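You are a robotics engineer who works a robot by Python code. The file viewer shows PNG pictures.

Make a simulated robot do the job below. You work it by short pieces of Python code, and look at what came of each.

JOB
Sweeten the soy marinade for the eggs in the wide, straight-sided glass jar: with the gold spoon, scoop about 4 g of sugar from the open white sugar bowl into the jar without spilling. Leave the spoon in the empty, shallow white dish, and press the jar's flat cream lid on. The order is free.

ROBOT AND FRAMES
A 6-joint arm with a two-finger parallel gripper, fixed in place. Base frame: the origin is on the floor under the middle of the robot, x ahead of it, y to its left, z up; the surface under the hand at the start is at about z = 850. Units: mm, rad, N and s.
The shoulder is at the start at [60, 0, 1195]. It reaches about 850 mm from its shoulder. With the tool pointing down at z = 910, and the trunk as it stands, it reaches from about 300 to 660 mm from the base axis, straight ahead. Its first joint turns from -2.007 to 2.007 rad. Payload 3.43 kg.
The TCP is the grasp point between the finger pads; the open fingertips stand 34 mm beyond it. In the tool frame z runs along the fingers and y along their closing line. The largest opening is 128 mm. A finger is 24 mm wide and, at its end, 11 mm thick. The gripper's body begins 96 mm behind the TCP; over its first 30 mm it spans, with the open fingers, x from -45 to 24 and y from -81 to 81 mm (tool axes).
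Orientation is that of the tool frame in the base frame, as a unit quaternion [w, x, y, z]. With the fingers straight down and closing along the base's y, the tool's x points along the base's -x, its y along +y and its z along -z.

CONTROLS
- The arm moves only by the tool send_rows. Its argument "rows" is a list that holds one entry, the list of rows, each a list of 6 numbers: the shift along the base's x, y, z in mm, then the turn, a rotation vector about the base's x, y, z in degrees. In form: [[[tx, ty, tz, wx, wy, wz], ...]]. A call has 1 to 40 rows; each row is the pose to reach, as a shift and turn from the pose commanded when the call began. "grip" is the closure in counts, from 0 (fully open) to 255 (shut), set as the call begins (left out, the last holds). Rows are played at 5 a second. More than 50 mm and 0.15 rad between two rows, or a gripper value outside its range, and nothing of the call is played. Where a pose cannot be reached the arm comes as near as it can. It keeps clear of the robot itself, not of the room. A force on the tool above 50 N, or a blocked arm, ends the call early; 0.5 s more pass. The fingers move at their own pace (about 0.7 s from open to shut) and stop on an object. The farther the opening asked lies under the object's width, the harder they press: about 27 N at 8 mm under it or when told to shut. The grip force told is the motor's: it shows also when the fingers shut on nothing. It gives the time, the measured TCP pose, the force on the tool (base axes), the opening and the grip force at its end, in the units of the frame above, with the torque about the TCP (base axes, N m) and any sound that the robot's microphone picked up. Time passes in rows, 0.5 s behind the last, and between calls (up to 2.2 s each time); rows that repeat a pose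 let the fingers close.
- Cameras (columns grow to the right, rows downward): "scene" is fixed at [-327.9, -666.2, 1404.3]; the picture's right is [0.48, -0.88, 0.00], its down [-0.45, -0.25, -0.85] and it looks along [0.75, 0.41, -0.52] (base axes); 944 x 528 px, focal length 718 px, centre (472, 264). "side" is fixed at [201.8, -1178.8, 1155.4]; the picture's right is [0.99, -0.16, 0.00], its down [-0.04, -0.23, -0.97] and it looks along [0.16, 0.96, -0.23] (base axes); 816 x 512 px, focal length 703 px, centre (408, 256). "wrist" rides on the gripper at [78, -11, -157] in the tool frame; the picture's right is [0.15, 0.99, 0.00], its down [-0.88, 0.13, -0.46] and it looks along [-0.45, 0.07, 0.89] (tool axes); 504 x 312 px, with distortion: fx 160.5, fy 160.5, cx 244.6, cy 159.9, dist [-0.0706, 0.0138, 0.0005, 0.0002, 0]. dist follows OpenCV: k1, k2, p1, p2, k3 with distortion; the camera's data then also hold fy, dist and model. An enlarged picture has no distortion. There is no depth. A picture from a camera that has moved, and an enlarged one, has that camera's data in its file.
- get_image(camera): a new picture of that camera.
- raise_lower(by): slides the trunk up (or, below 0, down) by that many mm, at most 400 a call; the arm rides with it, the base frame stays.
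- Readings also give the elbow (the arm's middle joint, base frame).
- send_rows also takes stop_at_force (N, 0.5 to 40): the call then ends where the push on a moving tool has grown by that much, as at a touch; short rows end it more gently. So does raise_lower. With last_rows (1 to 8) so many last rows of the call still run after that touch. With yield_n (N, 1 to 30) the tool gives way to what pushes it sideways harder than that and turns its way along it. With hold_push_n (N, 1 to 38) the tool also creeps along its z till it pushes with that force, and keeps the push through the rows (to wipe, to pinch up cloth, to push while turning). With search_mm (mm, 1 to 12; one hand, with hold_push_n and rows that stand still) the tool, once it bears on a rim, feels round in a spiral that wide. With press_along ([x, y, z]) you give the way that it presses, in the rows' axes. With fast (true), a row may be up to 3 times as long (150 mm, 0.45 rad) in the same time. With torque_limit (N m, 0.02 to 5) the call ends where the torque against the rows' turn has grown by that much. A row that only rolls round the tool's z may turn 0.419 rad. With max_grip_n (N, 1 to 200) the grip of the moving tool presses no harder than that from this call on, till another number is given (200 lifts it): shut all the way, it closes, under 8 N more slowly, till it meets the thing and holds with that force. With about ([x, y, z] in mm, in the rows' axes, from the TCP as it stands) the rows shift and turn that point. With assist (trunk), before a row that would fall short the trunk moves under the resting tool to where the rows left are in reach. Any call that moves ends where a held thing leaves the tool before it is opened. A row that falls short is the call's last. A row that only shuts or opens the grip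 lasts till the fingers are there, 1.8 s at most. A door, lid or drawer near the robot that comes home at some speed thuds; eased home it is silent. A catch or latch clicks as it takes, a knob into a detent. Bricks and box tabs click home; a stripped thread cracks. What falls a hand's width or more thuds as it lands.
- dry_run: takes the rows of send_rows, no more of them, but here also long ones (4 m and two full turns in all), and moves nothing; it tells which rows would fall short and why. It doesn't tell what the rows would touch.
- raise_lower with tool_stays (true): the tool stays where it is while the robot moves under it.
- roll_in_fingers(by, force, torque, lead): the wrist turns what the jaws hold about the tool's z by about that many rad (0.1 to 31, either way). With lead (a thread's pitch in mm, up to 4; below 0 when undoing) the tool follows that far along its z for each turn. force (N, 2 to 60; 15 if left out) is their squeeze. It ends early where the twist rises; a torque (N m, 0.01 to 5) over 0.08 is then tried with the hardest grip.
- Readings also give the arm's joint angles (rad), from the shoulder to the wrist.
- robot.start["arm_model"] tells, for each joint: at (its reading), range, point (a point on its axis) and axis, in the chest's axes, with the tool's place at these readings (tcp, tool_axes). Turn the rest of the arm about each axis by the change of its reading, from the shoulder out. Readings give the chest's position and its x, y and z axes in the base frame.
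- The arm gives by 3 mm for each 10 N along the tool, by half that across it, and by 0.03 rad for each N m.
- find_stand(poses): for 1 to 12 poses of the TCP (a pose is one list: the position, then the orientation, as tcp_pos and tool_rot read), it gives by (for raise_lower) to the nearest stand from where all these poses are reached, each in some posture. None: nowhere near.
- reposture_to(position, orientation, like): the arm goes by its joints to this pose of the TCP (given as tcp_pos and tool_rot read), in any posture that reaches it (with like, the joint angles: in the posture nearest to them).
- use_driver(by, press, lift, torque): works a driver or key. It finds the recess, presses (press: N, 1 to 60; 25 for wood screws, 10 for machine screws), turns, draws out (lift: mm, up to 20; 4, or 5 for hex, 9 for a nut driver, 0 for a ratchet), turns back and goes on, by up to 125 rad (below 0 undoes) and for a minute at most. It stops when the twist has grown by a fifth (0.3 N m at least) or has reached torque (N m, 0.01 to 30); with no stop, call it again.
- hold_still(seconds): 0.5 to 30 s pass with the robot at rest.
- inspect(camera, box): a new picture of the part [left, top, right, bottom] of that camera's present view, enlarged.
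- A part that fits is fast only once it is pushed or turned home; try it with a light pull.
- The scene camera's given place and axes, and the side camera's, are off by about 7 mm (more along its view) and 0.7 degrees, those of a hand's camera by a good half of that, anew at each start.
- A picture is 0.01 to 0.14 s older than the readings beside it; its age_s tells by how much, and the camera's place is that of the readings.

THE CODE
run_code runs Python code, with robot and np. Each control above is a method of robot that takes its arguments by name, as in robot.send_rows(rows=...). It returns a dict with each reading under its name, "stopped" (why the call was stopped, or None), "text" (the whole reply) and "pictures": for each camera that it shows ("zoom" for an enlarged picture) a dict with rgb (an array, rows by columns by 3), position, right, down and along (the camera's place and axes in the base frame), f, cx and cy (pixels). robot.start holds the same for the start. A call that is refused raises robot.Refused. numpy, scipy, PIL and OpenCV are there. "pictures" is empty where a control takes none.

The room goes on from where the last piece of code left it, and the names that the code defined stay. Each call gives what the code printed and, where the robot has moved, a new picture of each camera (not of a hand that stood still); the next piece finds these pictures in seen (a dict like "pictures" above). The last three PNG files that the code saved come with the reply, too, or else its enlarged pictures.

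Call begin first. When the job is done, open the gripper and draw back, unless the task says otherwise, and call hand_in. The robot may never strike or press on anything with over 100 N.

Request:
begin()

```text
The code runs in /workdir/runs/start0.
time: 0.0
tcp_pos: [355.4, -266.5, 1169.7]
tool_rot: [0.001, 0.0, 1.0, 0.001]
force: [-0.2, 0.1, 0.8]
torque: [0.04, -0.03, -0.04]
finger_gap: 128.1
grasp_force: 0.1
joint angles: [0.733, 0.213, 0.0, 1.663, 0.002, 1.267, -0.733]
elbow: [131.4, -64.6, 1479.6]
trunk travel left (down, up): [-875.0, 115.0]
chest position: [-0.4, -0.1, 1194.9]
chest axes: [[1.0, 0.0, 0.0], [0.0, 1.0, 0.0], [0.0, 0.0, 1.0]]
at 0 s; pictures: scene, wrist, side
```

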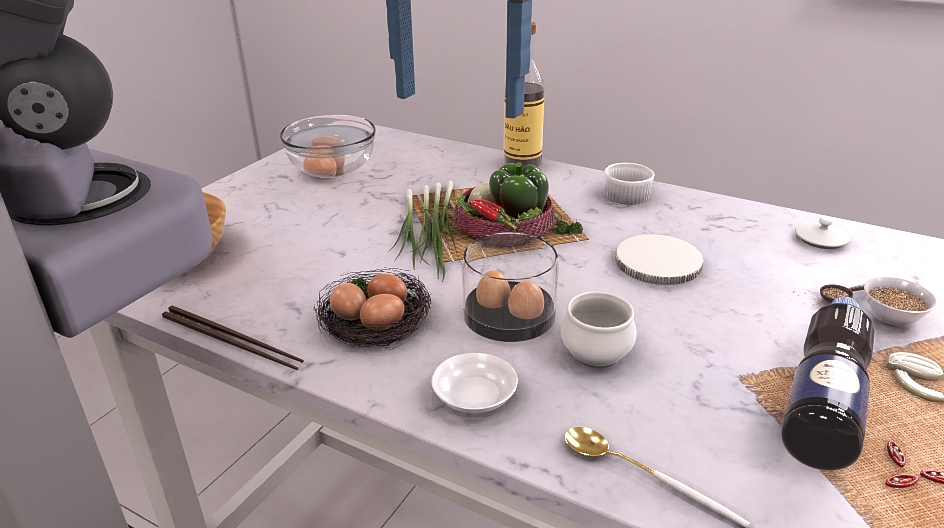

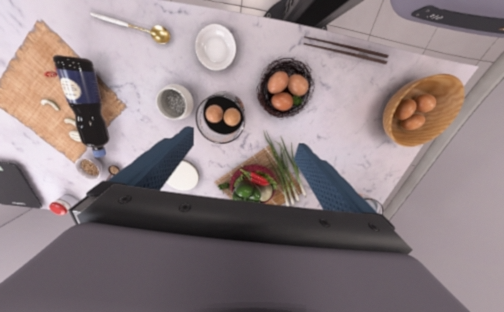

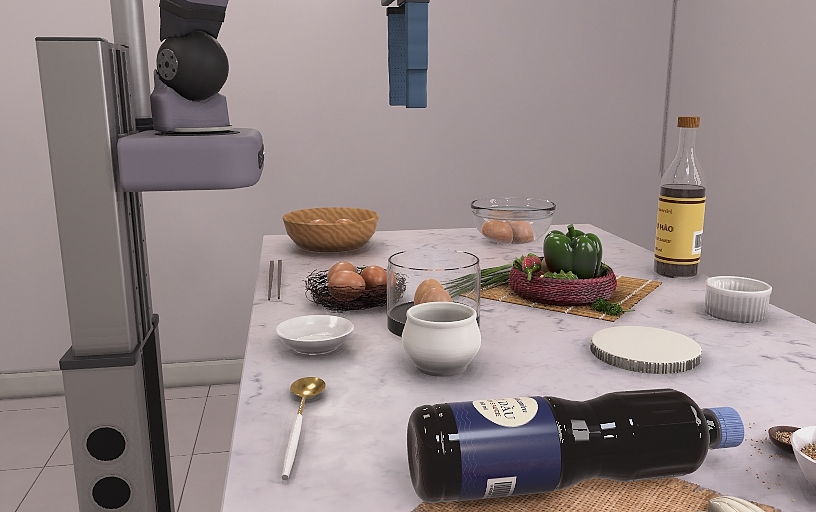

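```python
print(robot.start.keys())
for k,v in robot.start.items():
    if k not in('pictures',): print(k,v)
for k,p in robot.start['pictures'].items():
    print(k,{a:(b if a!='rgb' else b.shape) for a,b in p.items()})
r=robot.inspect(camera='scene',box=[420,210,720,420])
r=robot.inspect(camera='side',box=[260,230,500,390])
r=robot.inspect(camera='wrist',box=[130,10,280,160])
print({a:(b if a!='rgb' else b.shape) for a,b in r['pictures']['zoom'].items()})
```

```text
dict_keys(['stopped', 'text', 'time', 'tcp_pos', 'tool_rot', 'force', 'torque', 'finger_gap', 'grasp_force', 'joint angles', 'elbow', 'trunk travel left (down, up)', 'chest position', 'chest axes', 'pictures', 'arm_model'])
stopped None
text time: 0.0
tcp_pos: [355.4, -266.5, 1169.7]
tool_rot: [0.001, 0.0, 1.0, 0.001]
force: [-0.2, 0.1, 0.8]
torque: [0.04, -0.03, -0.04]
finger_gap: 128.1
grasp_force: 0.1
joint angles: [0.733, 0.213, 0.0, 1.663, 0.002, 1.267, -0.733]
elbow: [131.4, -64.6, 1479.6]
trunk travel left (down, up): [-875.0, 115.0]
chest position: [-0.4, -0.1, 1194.9]
chest axes: [[1.0, 0.0, 0.0], [0.0, 1.0, 0.0], [0.0, 0.0, 1.0]]
time 0.0
tcp_pos [355.4, -266.5, 1169.7]
tool_rot [0.001, 0.0, 1.0, 0.001]
force [-0.2, 0.1, 0.8]
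torque [0.04, -0.03, -0.04]
finger_gap 128.1
grasp_force 0.1
joint angles [0.733, 0.213, 0.0, 1.663, 0.002, 1.267, -0.733]
elbow [131.4, -64.6, 1479.6]
trunk travel left (down, up) [-875.0, 115.0]
chest position [-0.4, -0.1, 1194.9]
chest axes [[1.0, 0.0, 0.0], [0.0, 1.0, 0.0], [0.0, 0.0, 1.0]]
arm_model {'at': [0.73321, 0.21258, 0.0, 1.66278, 0.00227, 1.26624, -0.73391], 'range': [[-1.95477, 1.95477], [-0.31416, 2.70526], [0.0, 0.0], [0.03491, 2.56563], [-2.86234, 2.86234], [-2.00713, 2.00713], [-3.00197, 3.00197]], 'point': [[60.0, 0.0, -100.0], [60.0, 0.0, 0.0], [74.0, -12.6, 87.1], [132.0, -64.8, 282.9], [208.5, -133.8, 287.2], [354.5, -265.3, 225.4], [354.6, -265.2, 155.4]], 'axis': [[0.0, 0.0, -1.0], [0.6693, 0.743, 0.0], [0.0, 0.0, 0.0], [0.6693, 0.743, 0.0], [0.7088, -0.6385, -0.3], [0.6698, 0.7426, 0.0021], [0.0013, 0.0017, -1.0]], 'slides': [False, False, False, False, False, False, False], 'tcp': [354.9, -264.9, -25.6], 'tool_axes': [[-1.0, 0.0001, -0.0013], [0.0001, 1.0, 0.0017], [0.0013, 0.0017, -1.0]]}
scene {'position': array([-327.9, -666.2, 1404.3]), 'right': array([ 0.4837, -0.8752,  0.    ]), 'down': array([-0.4548, -0.2513, -0.8544]), 'along': array([ 0.7478,  0.4133, -0.5196]), 'f': 717.8, 'cx': 472.0, 'cy': 264.0, 'age_s': 0.101, 'rgb': (528, 944, 3)}
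wrist {'position': array([ 277.8, -276.4, 1326.1]), 'right': array([-1.469e-01,  9.891e-01, -1.000e-04]), 'down': array([0.8805, 0.1309, 0.4557]), 'along': array([ 0.4507,  0.0669, -0.8901]), 'f': 160.5, 'cx': 244.6, 'cy': 159.9, 'fy': 160.5, 'dist': array([-0.0706,  0.0138,  0.0005,  0.0002,  0.    ]), 'model': 'radial', 'age_s': 0.033, 'rgb': (312, 504, 3)}
side {'position': array([  201.8, -1178.8,  1155.4]), 'right': array([ 0.9865, -0.1635,  0.    ]), 'down': array([-0.038 , -0.2291, -0.9727]), 'along': array([ 0.159 ,  0.9596, -0.2322]), 'f': 703.4, 'cx': 408.0, 'cy': 256.0, 'age_s': 0.063, 'rgb': (512, 816, 3)}
{'position': array([ 277.8, -276.4, 1326.1]), 'right': array([-1.469e-01,  9.891e-01, -1.000e-04]), 'down': array([0.8805, 0.1309, 0.4557]), 'along': array([ 0.4507,  0.0669, -0.8901]), 'f': 307.6, 'cx': 335.2, 'cy': 312.3, 'age_s': 0.033, 'rgb': (313, 504, 3)}
at 0 s; pictures: 002_zoom.png, 003_zoom.png, 004_zoom.png
```

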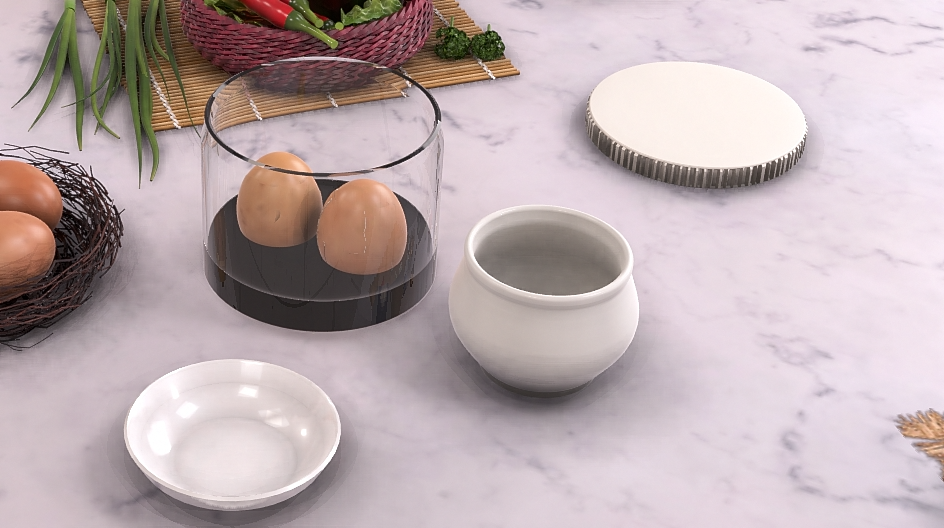

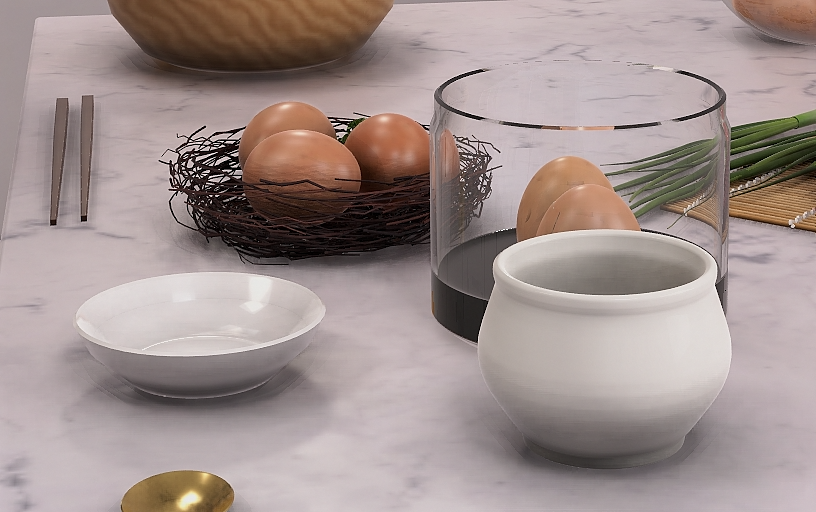

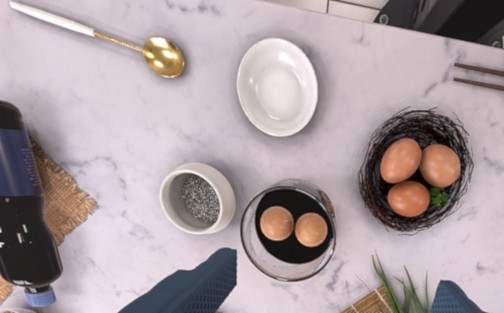

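```python
import cv2, os
from PIL import Image
from scipy.spatial.transform import Rotation as Rot
from scipy.optimize import least_squares
np.set_printoptions(precision=2,suppress=True,linewidth=160)
def ray(p,u,v):
    if 'dist' in p and p.get('dist') is not None:
        K=np.array([[p['f'],0,p['cx']],[0,p.get('fy',p['f']),p['cy']],[0,0,1]])
        x,y=cv2.undistortPointsIter(np.array([[[u,v]]],float),K,np.array(p['dist'],float),None,None,(cv2.TERM_CRITERIA_COUNT|cv2.TERM_CRITERIA_EPS,50,1e-9))[0,0]
    else:
        x=(u-p['cx'])/p['f'];y=(v-p['cy'])/p['f']
    d=x*np.array(p['right'])+y*np.array(p['down'])+np.array(p['along'])
    return np.array(p['position'],float),d/np.linalg.norm(d)
def onz(p,u,v,z):
    o,d=ray(p,u,v);return o+d*(z-o[2])/d[2]
def proj(p,X):
    X=np.atleast_2d(X)-np.array(p['position'])
    z=X@p['along'];x=X@p['right']/z;y=X@p['down']/z
    if 'dist' in p and p.get('dist') is not None:
        k1,k2,p1,p2,k3=p['dist'];r2=x*x+y*y;s=1+k1*r2+k2*r2*r2+k3*r2**3
        x,y=x*s+2*p1*x*y+p2*(r2+2*x*x),y*s+p1*(r2+2*y*y)+2*p2*x*y
    return np.c_[p['cx']+p['f']*x,p['cy']+p.get('fy',p['f'])*y]
def tri(obs):
    A=np.zeros((3,3));b=np.zeros(3);rs=[ray(*o) for o in obs]
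    for o,d in rs:
        M=np.eye(3)-np.outer(d,d);A+=M;b+=M@o
    X=np.linalg.solve(A,b)
    return X,[round(float(np.linalg.norm(np.cross(X-o,d))),1) for o,d in rs]
S0=robot.start['pictures']
sc,sd,wr=S0['scene'],S0['side'],S0['wrist']
print('jar rim',tri([(sc,510,256),(sd,433,259)]))
print('bowl rim',tri([(sc,601,310),(sd,441,312)]))
print('lid top',tri([(sc,659,255),(sd,647,345),(wr,181,175)]))
print('dish rim',tri([(sc,475,380),(sd,315,327),(wr,215,47)]))
print('spoon bowl',tri([(sc,586,440),(sd,308,386),(wr,160,34)]))
print('spoon end',tri([(sc,749,525),(sd,285,477),(wr,90,14)]))
print('spoon collar',tri([(sc,655,472),(sd,300,414),(wr,129,25)]))
print(os.listdir('.'))
r=robot.inspect(camera='scene',box=[550,400,780,528])
r=robot.inspect(camera='side',box=[230,365,410,490])
r=robot.inspect(camera='side',box=[570,300,730,400])
```

```text
jar rim (array([ 373.68, -333.02,  945.18]), [0.5, 0.5])
bowl rim (array([ 356.62, -462.35,  917.15]), [0.7, 0.7])
lid top (array([ 607.11, -457.94,  860.56]), [7.9, 2.5, 6.8])
dish rim (array([ 220.35, -361.71,  871.65]), [5.1, 3.2, 5.6])
spoon bowl (array([ 207.27, -501.46,  856.61]), [5.0, 3.5, 5.8])
spoon end (array([ 183.98, -671.52,  853.55]), [5.3, 5.1, 4.8])
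spoon collar (array([ 197.32, -576.31,  860.27]), [6.6, 5.4, 6.7])
['now.json', '.link', '.new', '.mark', '.shown', 'printed.txt', 'pics']
at 0 s; pictures: 005_zoom.png, 006_zoom.png, 007_zoom.png
```

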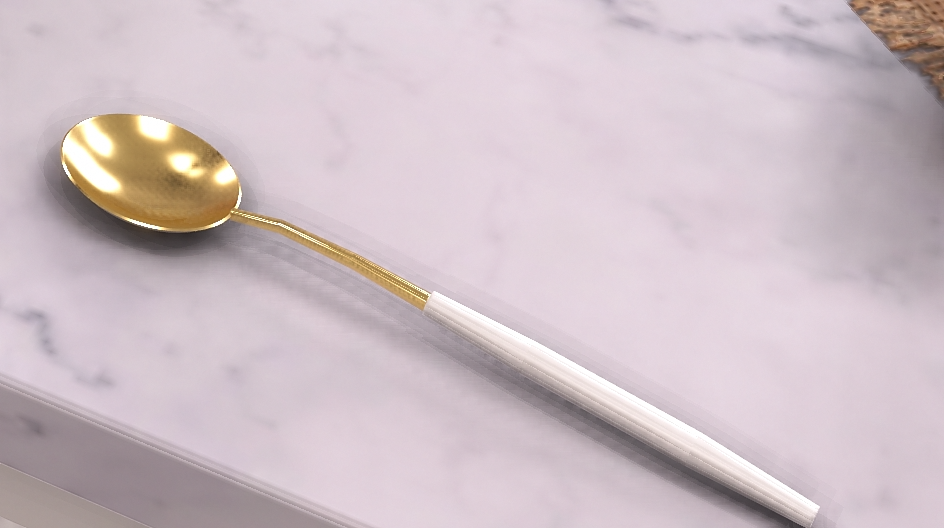

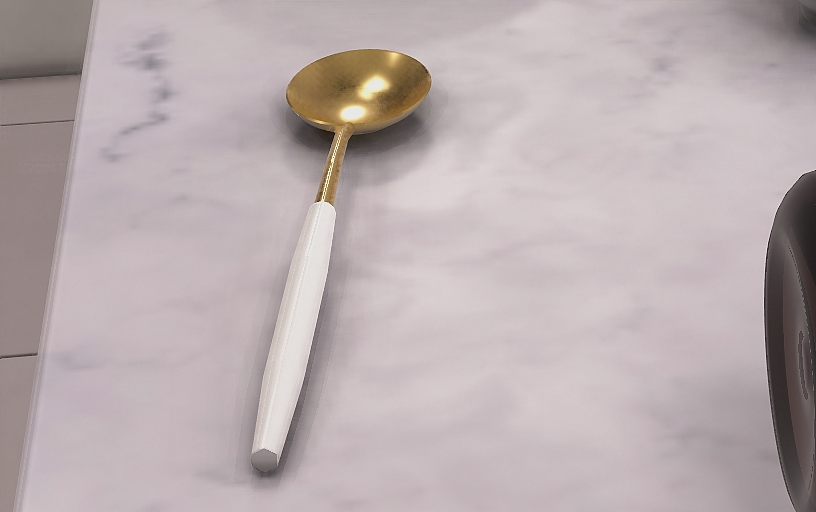

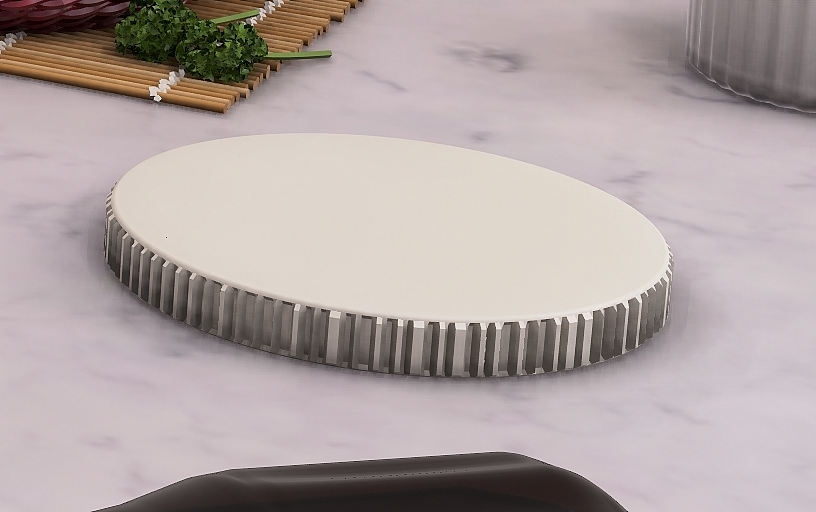

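```python
def q2R(q): return Rot.from_quat([q[1],q[2],q[3],q[0]])
def R2q(R):
    x,y,z,w=R.as_quat();return [float(w),float(x),float(y),float(z)]
ST={'r':robot.start}
def upd(r):
    if 'tcp_pos' in r: ST['r']=r
    return r
def pose():
    r=ST['r'];return np.array(r['tcp_pos'],float),q2R(r['tool_rot'])
CMD={'p':pose()[0],'R':pose()[1]}
R0=Rot.from_matrix(np.array([[-1,0,0],[0,1,0],[0,0,-1]],float).T)
def ori(yaw=0,tilt=0,roll=0):
    # yaw about z (deg); tilt>0: fingers lean toward the yawed +x ; roll about yawed x
    return Rot.from_euler('z',yaw,degrees=True)*Rot.from_euler('x',roll,degrees=True)*Rot.from_euler('y',-tilt,degrees=True)*R0
def mkrows(ways,step=30,astep=6,p0=None,Ra=None):
    p0=CMD['p'] if p0 is None else p0;Ra=CMD['R'] if Ra is None else Ra
    rows=[];pp,RR=p0,Ra
    for p,R in ways:
        p=np.array(p,float);R=RR if R is None else R
        dv=(R*RR.inv()).as_rotvec()
        n=max(1,int(np.ceil(max(np.linalg.norm(p-pp)/step,np.degrees(np.linalg.norm(dv))/astep)-1e-9)))
        for i in range(1,n+1):
            t=i/n;pi=pp+(p-pp)*t;Ri=Rot.from_rotvec(dv*t)*RR
            rows.append((pi,Ri))
        pp,RR=p,R
    return rows
def rel(rows):
    return [[float(a) for a in list(p-CMD['p'])+list(np.degrees((R*CMD['R'].inv()).as_rotvec()))] for p,R in rows]
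def brief(r):
    print('t',r.get('time'),'tcp',r['tcp_pos'],'rot',r['tool_rot'],'F',r['force'],'T',r['torque'],'gap',r['finger_gap'],'gf',r['grasp_force'],'J',r['joint angles'],'chest',r['chest position'][2],'stopped',r['stopped'])
    extra=[l for l in r['text'].split('\n') if not l.split(':')[0] in('time','tcp_pos','tool_rot','force','torque','finger_gap','grasp_force','joint angles','elbow','trunk travel left (down, up)','chest position','chest axes')]
    if extra: print('  ',extra)
def play(rows,quiet=False,**kw):
    r=None
    for i in range(0,len(rows),40):
        ch=rows[i:i+40]
        r=upd(robot.send_rows(rows=[rel(ch)],**kw))
        p,R=pose()
        if r['stopped'] or kw.get('hold_push_n') or kw.get('yield_n'):
            CMD['p'],CMD['R']=p,R
            if r['stopped']: brief(r);return r
        else:
            CMD['p'],CMD['R']=ch[-1]
    if not quiet:
        brief(r)
        print('   err',pose()[0]-CMD['p'],np.degrees((pose()[1]*CMD['R'].inv()).as_rotvec()))
    return r
def go(p,R=None,step=30,astep=6,hold=0,**kw):
    rows=mkrows([(p,R)],step,astep);rows+= [rows[-1]]*hold
    return play(rows,**kw)
def dry(ways):
    rows=[(np.array(p,float),R) for p,R in ways]
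    r=robot.dry_run(rows=[rel(rows)]);print(r['text']);return r
print(ori(0,30).apply([0,0,1]), R2q(ori()))
dry([([400,-420,1100],ori()),([400,-420,1030],ori())])
print(robot.find_stand(poses=[[607,-458,880]+R2q(ori(-40,30))])['text'])
print(robot.find_stand(poses=[[607,-458,880]+R2q(ori(-40,20))])['text'])
print(robot.find_stand(poses=[[195,-595,880]+R2q(ori(-98,0))])['text'])
print(robot.find_stand(poses=[[193,-615,880]+R2q(ori(-98,0))])['text'])
```

```text
[ 0.5   0.   -0.87] [0.0, 0.0, 1.0, 0.0]
every row is in reach
by: None
by: None
by: None
by: None
at 0 s; pictures: scene, wrist, side
```

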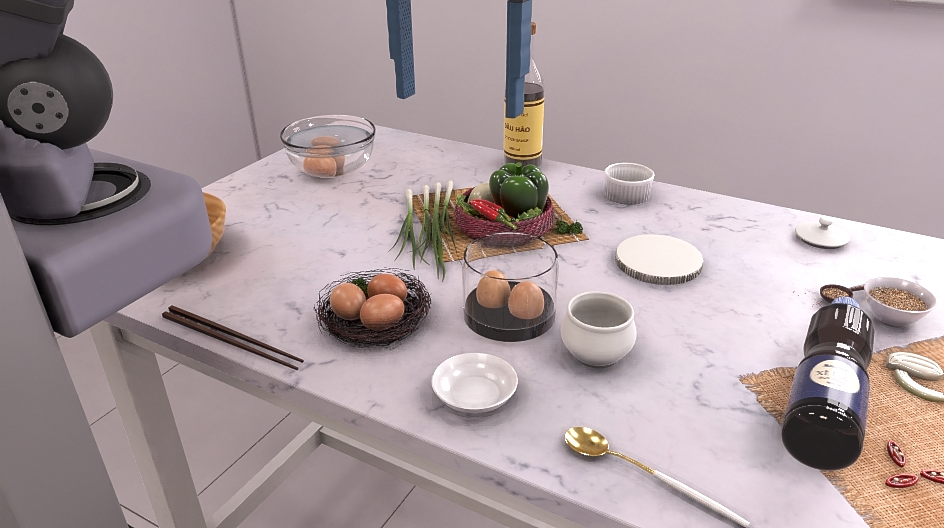

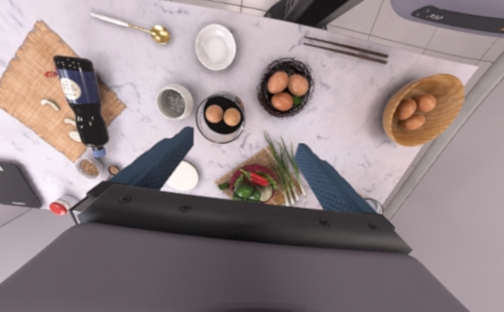

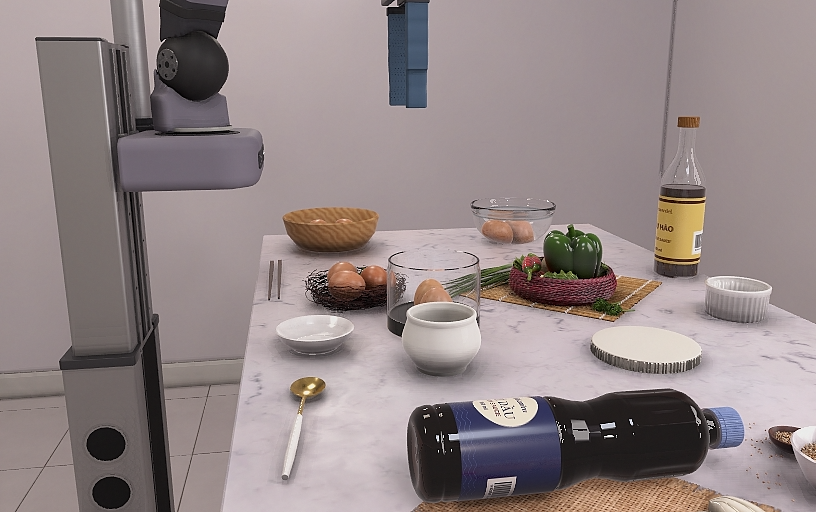

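```python
AM=robot.start['arm_model']
IDX=[0,1,3,4,5,6]
def fk(q,chest=1194.9,allpts=False):
    R=Rot.identity();t=np.zeros(3);pts=[]
    for i in range(7):
        a=np.array(AM['axis'][i]);p=np.array(AM['point'][i])
        pts.append(R.apply(p)+t)
        if np.linalg.norm(a)<.5: continue
        Ri=Rot.from_rotvec(a/np.linalg.norm(a)*(q[i]-AM['at'][i]))
        t=R.apply(p-Ri.apply(p))+t;R=R*Ri
    P=R.apply(AM['tcp'])+t+[0,0,chest]
    RR=R*Rot.from_matrix(np.array(AM['tool_axes']).T)
    if allpts: return P,RR,np.array(pts)+[0,0,chest]
    return P,RR
def ik(p,R,q0=None,chest=None):
    q0=np.array(ST['r']['joint angles'] if q0 is None else q0,float)
    chest=ST['r']['chest position'][2] if chest is None else chest
    lo=np.array([AM['range'][i][0] for i in IDX]);hi=np.array([AM['range'][i][1] for i in IDX])
    def f(x):
        q=np.zeros(7);q[IDX]=x;P,RR=fk(q,chest)
        return np.r_[P-p,200*(RR*R.inv()).as_rotvec()]
    s=least_squares(f,np.clip(q0[IDX],lo+1e-3,hi-1e-3),bounds=(lo,hi))
    q=np.zeros(7);q[IDX]=s.x
    return q,np.linalg.norm(s.fun)
for t in (30,35,40,45,50,55):
    print('lid',t,robot.find_stand(poses=[[607,-458,880]+R2q(ori(-40,t))])['text'],ik(np.array([607,-458,880]),ori(-40,t)))
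for y in (-585,-600,-620):
  for t in (0,5,10,15,20,30):
    print('spoon',y,t,robot.find_stand(poses=[[195,y,880]+R2q(ori(-98,t))])['text'],ik(np.array([195,y,880]),ori(-98,t)))
```

```text
lid 30 by: None (array([ 0.7 ,  1.45,  0.  ,  0.56, -0.  ,  0.61,  0.  ]), np.float64(4.474510187007959e-12))
lid 35 by: -100.0 (array([ 0.7 ,  1.36,  0.  ,  0.8 , -0.  ,  0.37,  0.  ]), np.float64(1.5953306141202147e-11))
lid 40 by: -100.0 (array([ 0.7 ,  1.31,  0.  ,  0.95, -0.01,  0.18,  0.01]), np.float64(2.6017218496059444e-13))
lid 45 by: -100.0 (array([ 0.7 ,  1.29,  0.  ,  1.06, -0.1 ,  0.01,  0.1 ]), np.float64(5.382088355341035e-13))
lid 50 by: -100.0 (array([ 0.7 ,  1.28,  0.  ,  1.14,  0.01, -0.15, -0.01]), np.float64(5.292672688184982e-13))
lid 55 by: -100.0 (array([ 0.7 ,  1.29,  0.  ,  1.19,  0.  , -0.3 , -0.  ]), np.float64(4.867501511881584e-11))
spoon -585 0 by: None (array([1.34, 1.53, 0.  , 0.3 , 0.  , 1.32, 0.37]), np.float64(8.167485310520277e-13))
spoon -585 5 by: None (array([ 1.33,  1.3 ,  0.  ,  0.75, -0.04,  1.01,  0.4 ]), np.float64(3.1814957611066084e-13))
spoon -585 10 by: 0.0 (array([ 1.32,  1.2 ,  0.  ,  0.97, -0.09,  0.81,  0.45]), np.float64(2.931366280718522e-13))
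spoon -585 15 by: 0.0 (array([ 1.3 ,  1.14,  0.  ,  1.12, -0.17,  0.65,  0.53]), np.float64(1.4402690660042768e-11))
spoon -585 20 by: -100.0 (array([ 1.28,  1.09,  0.  ,  1.25, -0.3 ,  0.5 ,  0.67]), np.float64(3.2243560446474853e-13))
spoon -585 30 by: -100.0 (array([ 1.25,  1.03,  0.  ,  1.45, -0.91,  0.28,  1.3 ]), np.float64(1.4420698790487528e-13))
spoon -600 0 by: None (array([1.35, 1.56, 0.  , 0.23, 0.  , 1.32, 0.36]), np.float64(8.908411802194918))
spoon -600 5 by: None (array([ 1.34,  1.42,  0.  ,  0.51, -0.04,  1.13,  0.39]), np.float64(3.4375005301704077e-13))
spoon -600 10 by: None (array([ 1.32,  1.28,  0.  ,  0.82, -0.08,  0.89,  0.44]), np.float64(1.9100878171286626e-13))
spoon -600 15 by: 0.0 (array([ 1.31,  1.19,  0.  ,  1.01, -0.16,  0.71,  0.51]), np.float64(1.5154523952364716e-13))
spoon -600 20 by: -100.0 (array([ 1.29,  1.14,  0.  ,  1.15, -0.27,  0.55,  0.63]), np.float64(4.375858138443013e-12))
spoon -600 30 by: -100.0 (array([ 1.26,  1.07,  0.  ,  1.37, -0.79,  0.31,  1.17]), np.float64(8.061638544165163e-13))
spoon -620 0 by: None (array([1.36, 1.56, 0.  , 0.23, 0.  , 1.27, 0.35]), np.float64(21.110354785948815))
spoon -620 5 by: None (array([ 1.34,  1.56,  0.  ,  0.23, -0.03,  1.23,  0.37]), np.float64(8.45228369683854))
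spoon -620 10 by: None (array([ 1.33,  1.42,  0.  ,  0.52, -0.07,  1.04,  0.41]), np.float64(2.8546457721425e-13))
spoon -620 15 by: None (array([ 1.32,  1.28,  0.  ,  0.82, -0.14,  0.8 ,  0.48]), np.float64(1.2149118613357141e-13))
spoon -620 20 by: -100.0 (array([ 1.3 ,  1.21,  0.  ,  1.  , -0.23,  0.63,  0.58]), np.float64(3.101621196345302e-13))
spoon -620 30 by: -100.0 (array([ 1.27,  1.13,  0.  ,  1.25, -0.66,  0.35,  1.01]), np.float64(1.4468019574305067e-11))
at 0 s; pictures: scene, wrist, side
```

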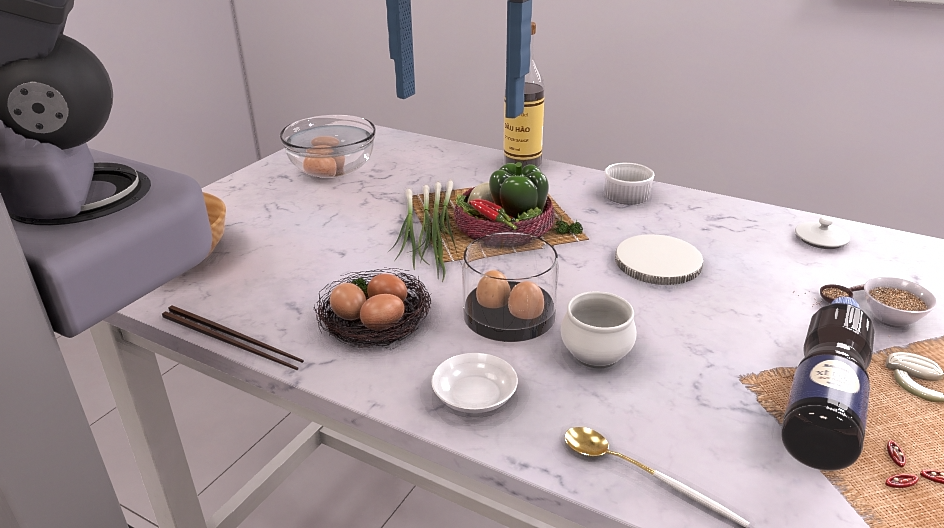

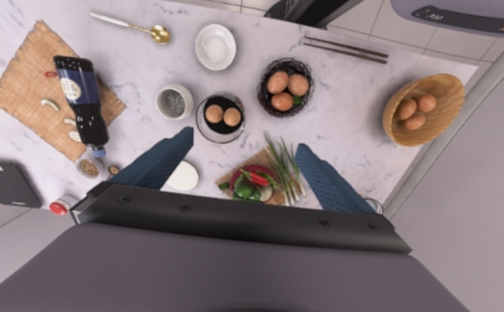

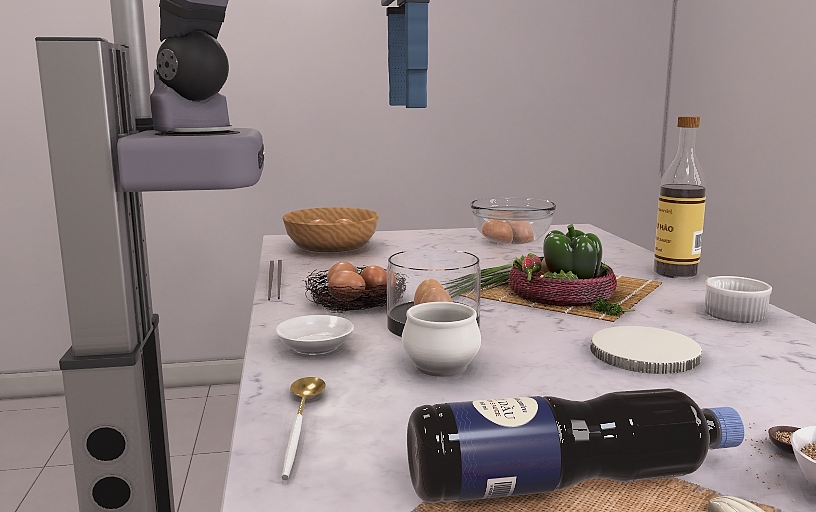

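```python
CAMT=np.array([78,-11,-157.])
def tcp_for_cam(c,R): return np.array(c,float)-R.apply(CAMT)
VIEWS=[]
def snap(cam='wrist',box=None,tag=''):
    r=robot.get_image(camera=cam) if box is None else robot.inspect(camera=cam,box=[int(b) for b in box])
    p=r['pictures'][cam if box is None else 'zoom'];p=dict(p);p['cam']=cam;p['tag']=tag
    p['tcp']=pose()[0];p['R']=pose()[1];VIEWS.append(p);return p
def zoomat(X,half,cam='wrist',tag=''):
    p=robot.get_image(camera=cam)['pictures'][cam]
    u,v=proj(p,X)[0];H,W=p['rgb'].shape[:2]
    hw=half;hh=half*H/W
    b=[max(0,u-hw),max(0,v-hh),min(W,u+hw),min(H,v+hh)]
    return snap(cam,b,tag)
def save(p,name,scale=1):
    im=p['rgb'] if isinstance(p,dict) else p
    if scale!=1: im=cv2.resize(im,None,fx=scale,fy=scale,interpolation=cv2.INTER_CUBIC)
    Image.fromarray(im).save(name)
R=ori(-45,0);P=tcp_for_cam([352,-420,1200],R);print(P,ik(P,R))
R=ori(-45,10);P=tcp_for_cam([352,-450,1190],R);print(P,ik(P,R))
R=ori(0,0);P=tcp_for_cam([335,-440,1180],R);print(P,ik(P,R))
dry([(P,R)])
go(P,R)
p=zoomat([357,-462,890],42,tag='bowl1');save(p,'a.png',2)
p=zoomat([374,-333,930],60,tag='jar1');save(p,'b.png',2)
```

```text
[ 414.93 -467.38 1043.  ] (array([ 0.92,  1.11,  0.  ,  0.58,  0.  ,  1.45, -0.14]), np.float64(2.3860712391324746e-11))
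[ 433.37 -515.82 1048.93] (array([ 0.96,  1.21,  0.  ,  0.38,  0.03,  1.38, -0.17]), np.float64(4.415833100757028e-13))
[ 413. -429. 1023.] (array([ 0.88,  0.93,  0.  ,  0.99,  0.  ,  1.22, -0.88]), np.float64(3.124454713504814e-13))
every row is in reach
t 2.2 tcp [412.2, -426.8, 1021.7] rot [0.001, 0.0, 1.0, 0.001] F [0.6, 0.0, 0.0] T [-0.02, 0.01, 0.02] gap 128.1 gf 0.1 J [0.883, 0.923, 0.0, 1.009, 0.002, 1.211, -0.885] chest 1194.9 stopped None
   ["joints allow a turn about the tool's z of: [3.84, -2.094]"]
   err [-0.8  2.2 -1.3] [ 0.11 -0.11  0.  ]
at 2 s; pictures: scene, wrist, side, a.png, b.png
```

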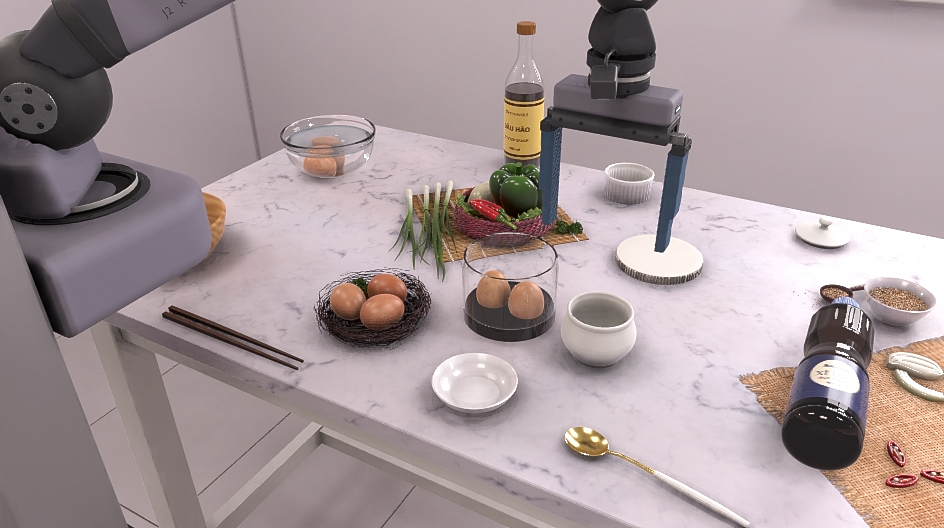

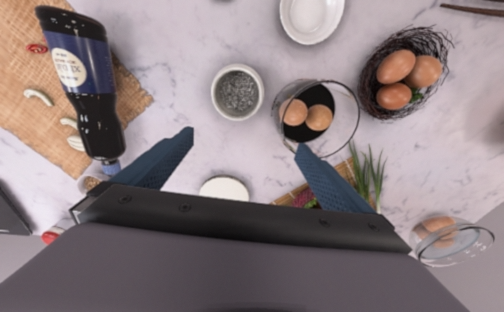

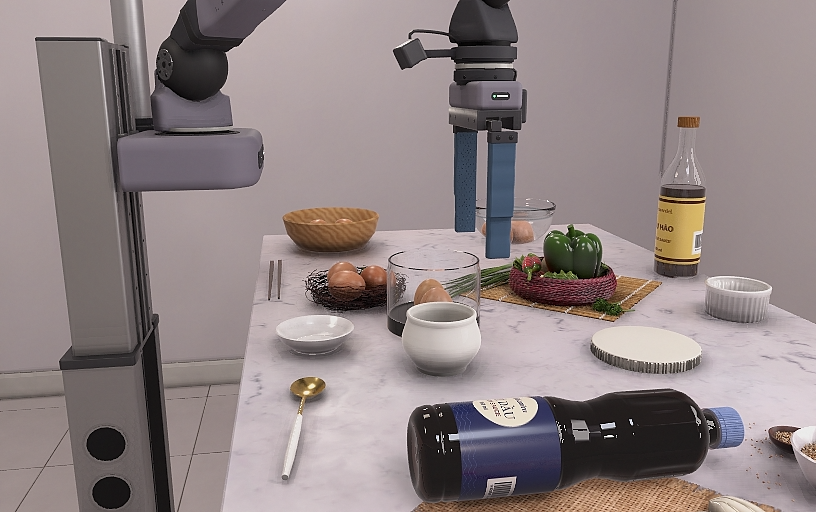

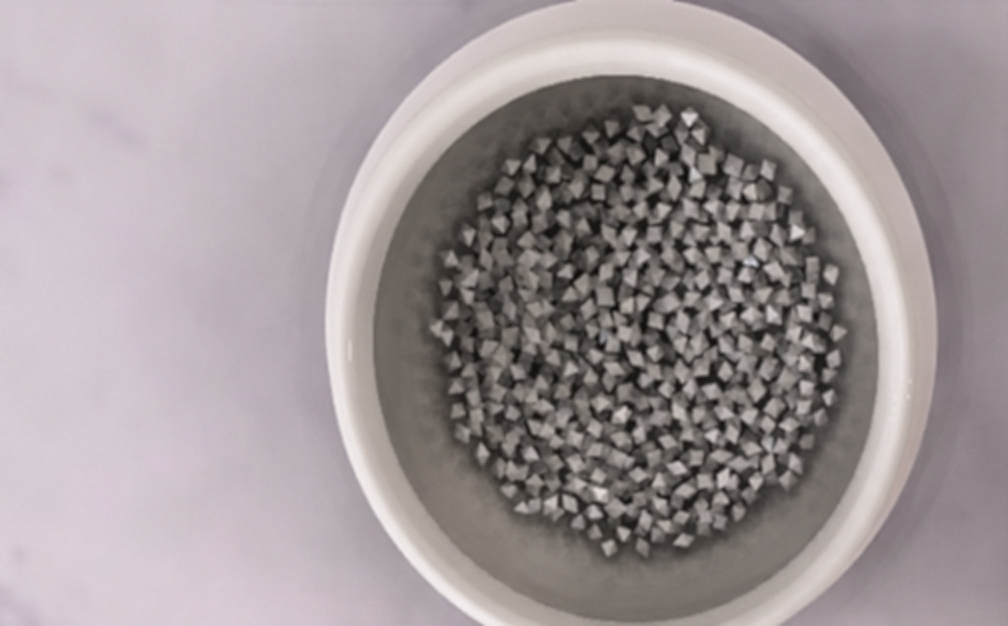

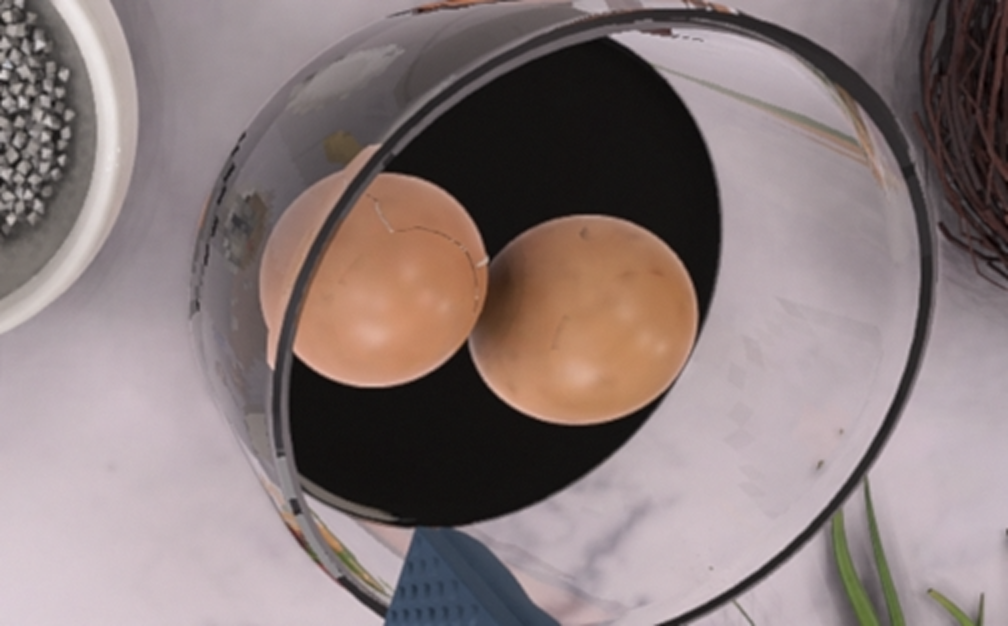

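```python
def mosaic(cam='wrist',F=None,boxes=None,tag=''):
    base=robot.get_image(camera=cam)['pictures'][cam]
    H,W=base['rgb'].shape[:2]
    if cam=='wrist':
        F=F or 560;Wm,Hm=1700,900;cx,cy=850,620
        boxes=boxes or [[x,y,x+140,y+86] for y in (0,66,132) for x in (40,135,230,325)]
    else:
        F=F or base['f']*2.4;k=F/base['f'];Wm,Hm=int(W*k),int(H*k);cx,cy=(base['cx'])*k,(base['cy'])*k
        boxes=boxes or [[x*W*0.3,y*H*0.3,x*W*0.3+W*.4,y*H*.3+H*.4] for y in range(3) for x in range(3)]
    acc=np.zeros((Hm,Wm,3),np.float32);wt=np.zeros((Hm,Wm),np.float32)
    for b in boxes:
        z=robot.inspect(camera=cam,box=[int(a) for a in b])['pictures']['zoom']
        s=F/z['f'];M=np.array([[s,0,cx-s*z['cx']],[0,s,cy-s*z['cy']]])
        h,w=z['rgb'].shape[:2]
        ww=np.minimum.outer(np.minimum(np.arange(h),np.arange(h)[::-1]),np.minimum(np.arange(w),np.arange(w)[::-1])).astype(np.float32)
        a=cv2.warpAffine(z['rgb'].astype(np.float32),M,(Wm,Hm),flags=cv2.INTER_CUBIC);w_=cv2.warpAffine(ww,M,(Wm,Hm))**2
        acc+=a*w_[...,None];wt+=w_
    im=np.clip(acc/np.maximum(wt,1e-6)[...,None],0,255).astype(np.uint8)
    p={k:np.array(z[k],float) for k in('position','right','down','along')}
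    p.update(f=F,cx=cx,cy=cy,rgb=im,mask=wt>4,cam=cam,tag=tag,tcp=pose()[0],R=pose()[1])
    return p
import time
t0=time.time()
MV=[mosaic(tag='v0')];save(MV[0],'m0.png');print(time.time()-t0)
for c,R in [([300,-390,1180],ori(-90,0)),([400,-370,1170],ori(-40,15)),([200,-440,1160],ori(-98,10)),([300,-500,1180],ori(60,0)),([400,-330,1180],ori(-160,0)),([280,-300,1180],ori(-30,0))]:
    P=tcp_for_cam(c,R);print(P,ik(P,R))
```

```text
13.490042924880981
[ 311. -468. 1023.] (array([1.08, 0.82, 0.  , 1.18, 0.  , 1.13, 0.49]), np.float64(4.2771359150368114e-13))
[ 495.91 -436.12 1038.54] (array([ 0.8 ,  0.9 ,  0.  ,  1.01,  0.03,  0.96, -0.11]), np.float64(2.0935060709509503e-13))
[ 196.41 -544.6  1018.93] (array([ 1.29,  0.8 ,  0.  ,  1.26, -0.09,  0.93,  0.46]), np.float64(1.508088032157135e-12))
[ 329.47 -426.95 1023.  ] (array([ 1.01,  0.73,  0.  ,  1.36,  0.  ,  1.06, -2.06]), np.float64(2.3628485013561597e-13))
[ 330.47 -367.01 1023.  ] (array([0.94, 0.58, 0.  , 1.63, 0.  , 0.94, 1.86]), np.float64(2.1121296162831984e-13))
[ 353.05 -329.47 1023.  ] (array([ 0.84,  0.53,  0.  ,  1.7 ,  0.  ,  0.91, -0.32]), np.float64(3.8718024354790536e-13))
at 2 s; pictures: m0.png
```

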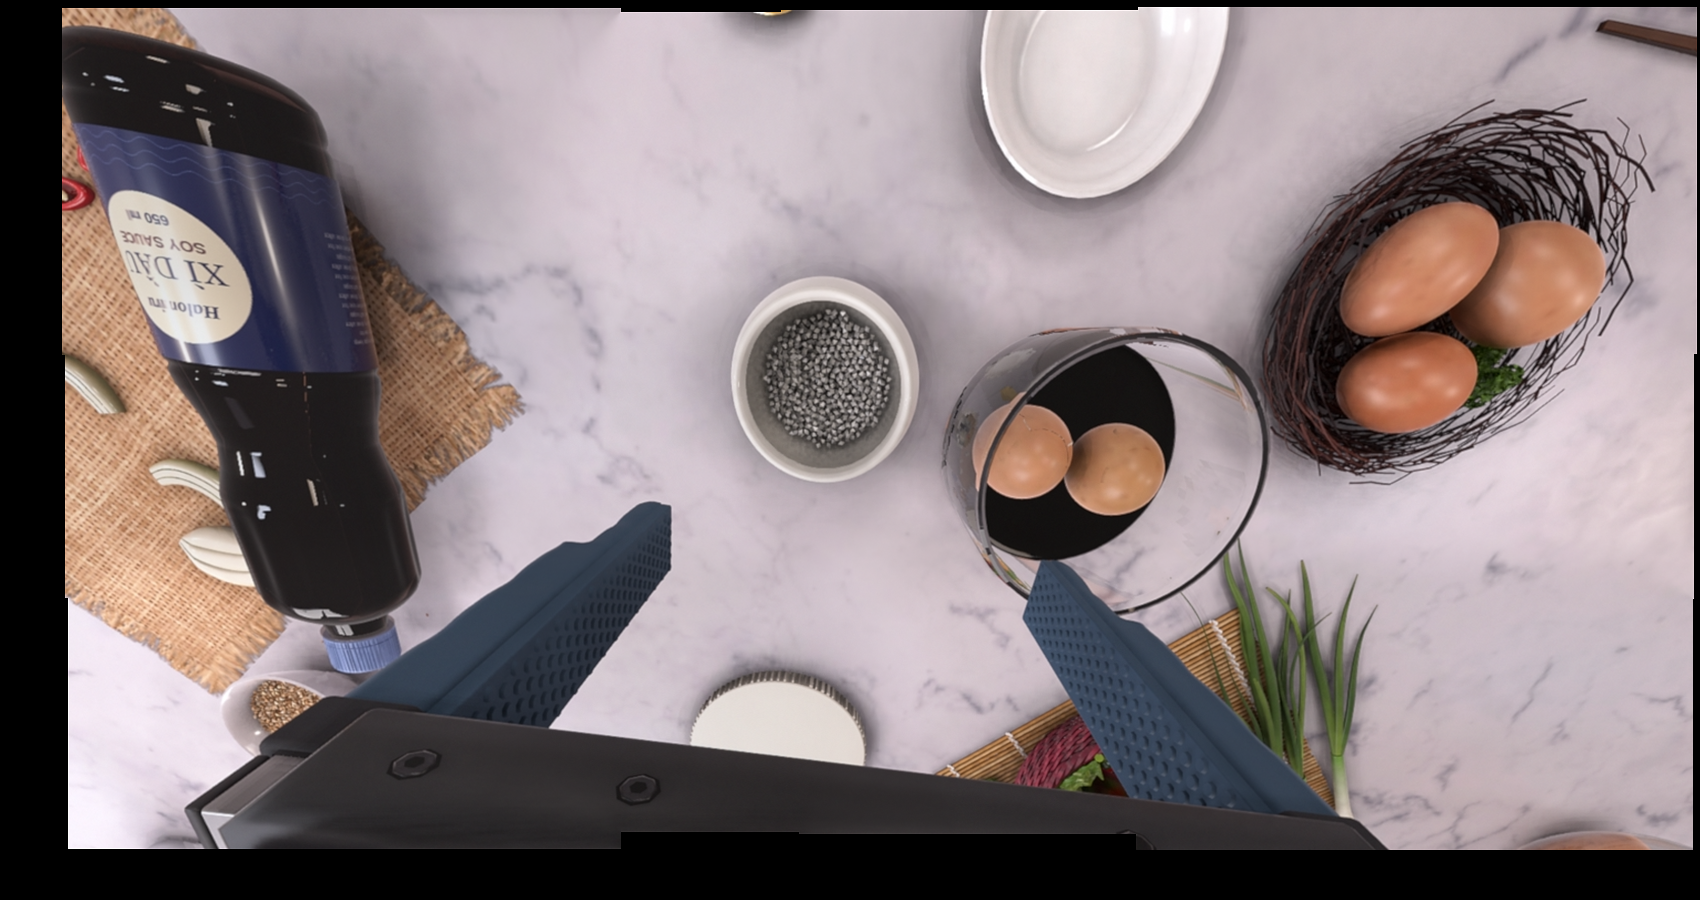

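```python
for i,(c,R) in enumerate([([300,-500,1180],ori(60,0)),([280,-300,1180],ori(-30,0)),([440,-400,1160],ori(-40,15)),([400,-330,1180],ori(-160,0)),([200,-470,1150],ori(-98,10))]):
    P=tcp_for_cam(c,R)
    go(P,R,step=35,astep=8,hold=2)
    MV.append(mosaic(tag='v%d'%(i+1)));save(MV[-1],'m%d.png'%(i+1))
```

```text
t 4.4 tcp [329.0, -423.8, 1023.3] rot [0.0, -0.5, 0.866, -0.001] F [-0.9, -0.3, 0.1] T [0.01, 0.01, 0.01] gap 128.1 gf 0.1 J [1.007, 0.719, 0.0, 1.377, 0.0, 1.044, -2.053] chest 1194.9 stopped None
   ['mean force: [-0.16, -0.03, 0.39]', "joints allow a turn about the tool's z of: [5.061, -0.873]"]
   err [-0.47  3.15  0.3 ] [-0.1  -0.06  0.  ]
t 7.3 tcp [353.9, -327.8, 1022.9] rot [-0.001, 0.261, 0.965, 0.0] F [-0.4, -0.1, -0.8] T [0.0, -0.01, 0.01] gap 128.1 gf 0.0 J [0.84, 0.529, 0.0, 1.709, -0.003, 0.904, -0.311] chest 1194.9 stopped None
   ['mean force: [-0.03, -0.11, 0.11]', "joints allow a turn about the tool's z of: [3.316, -2.618]"]
   err [ 0.85  1.67 -0.1 ] [ 0.03  0.11 -0.27]
t 9.7 tcp [536.7, -462.0, 1028.7] rot [0.123, 0.341, 0.931, -0.044] F [-0.5, -0.2, 1.0] T [0.01, 0.02, -0.02] gap 128.1 gf 0.1 J [0.778, 1.312, 0.0, 0.262, 0.023, 1.309, -0.079] chest 1194.8 stopped None
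   ['mean force: [-0.01, 0.17, 0.39]', "joints allow a turn about the tool's z of: [2.967, -2.793]"]
   err [0.79 4.12 0.16] [ 0.08 -0.08 -0.22]
t 13.6 tcp [329.1, -365.4, 1022.4] rot [0.001, 0.985, 0.173, 0.0] F [-0.5, -0.1, -0.7] T [-0.01, 0.01, 0.0] gap 128.1 gf 0.2 J [0.935, 0.576, 0.0, 1.648, 0.002, 0.916, 1.859] chest 1198.5 stopped None
   ['mean force: [-0.23, -0.09, -0.13]', "joints allow a turn about the tool's z of: [1.047, -4.887]"]
   err [-1.37  1.61 -0.6 ] [-0.11 -0.02 -0.08]
t 15.7 tcp [195.1, -571.4, 1007.8] rot [0.055, 0.752, 0.653, -0.064] F [0.2, -0.6, 0.6] T [0.01, -0.02, -0.03] gap 128.1 gf 0.1 J [1.311, 0.923, 0.0, 1.08, -0.08, 0.984, 0.438] chest 1198.5 stopped None
   ['mean force: [-0.09, -0.59, -0.01]', "joints allow a turn about the tool's z of: [2.443, -3.316]"]
   err [-1.31  3.2  -1.13] [ 0.32  0.01 -0.07]
at 16 s; pictures: scene, wrist, side, m3.png, m4.png, m5.png
```

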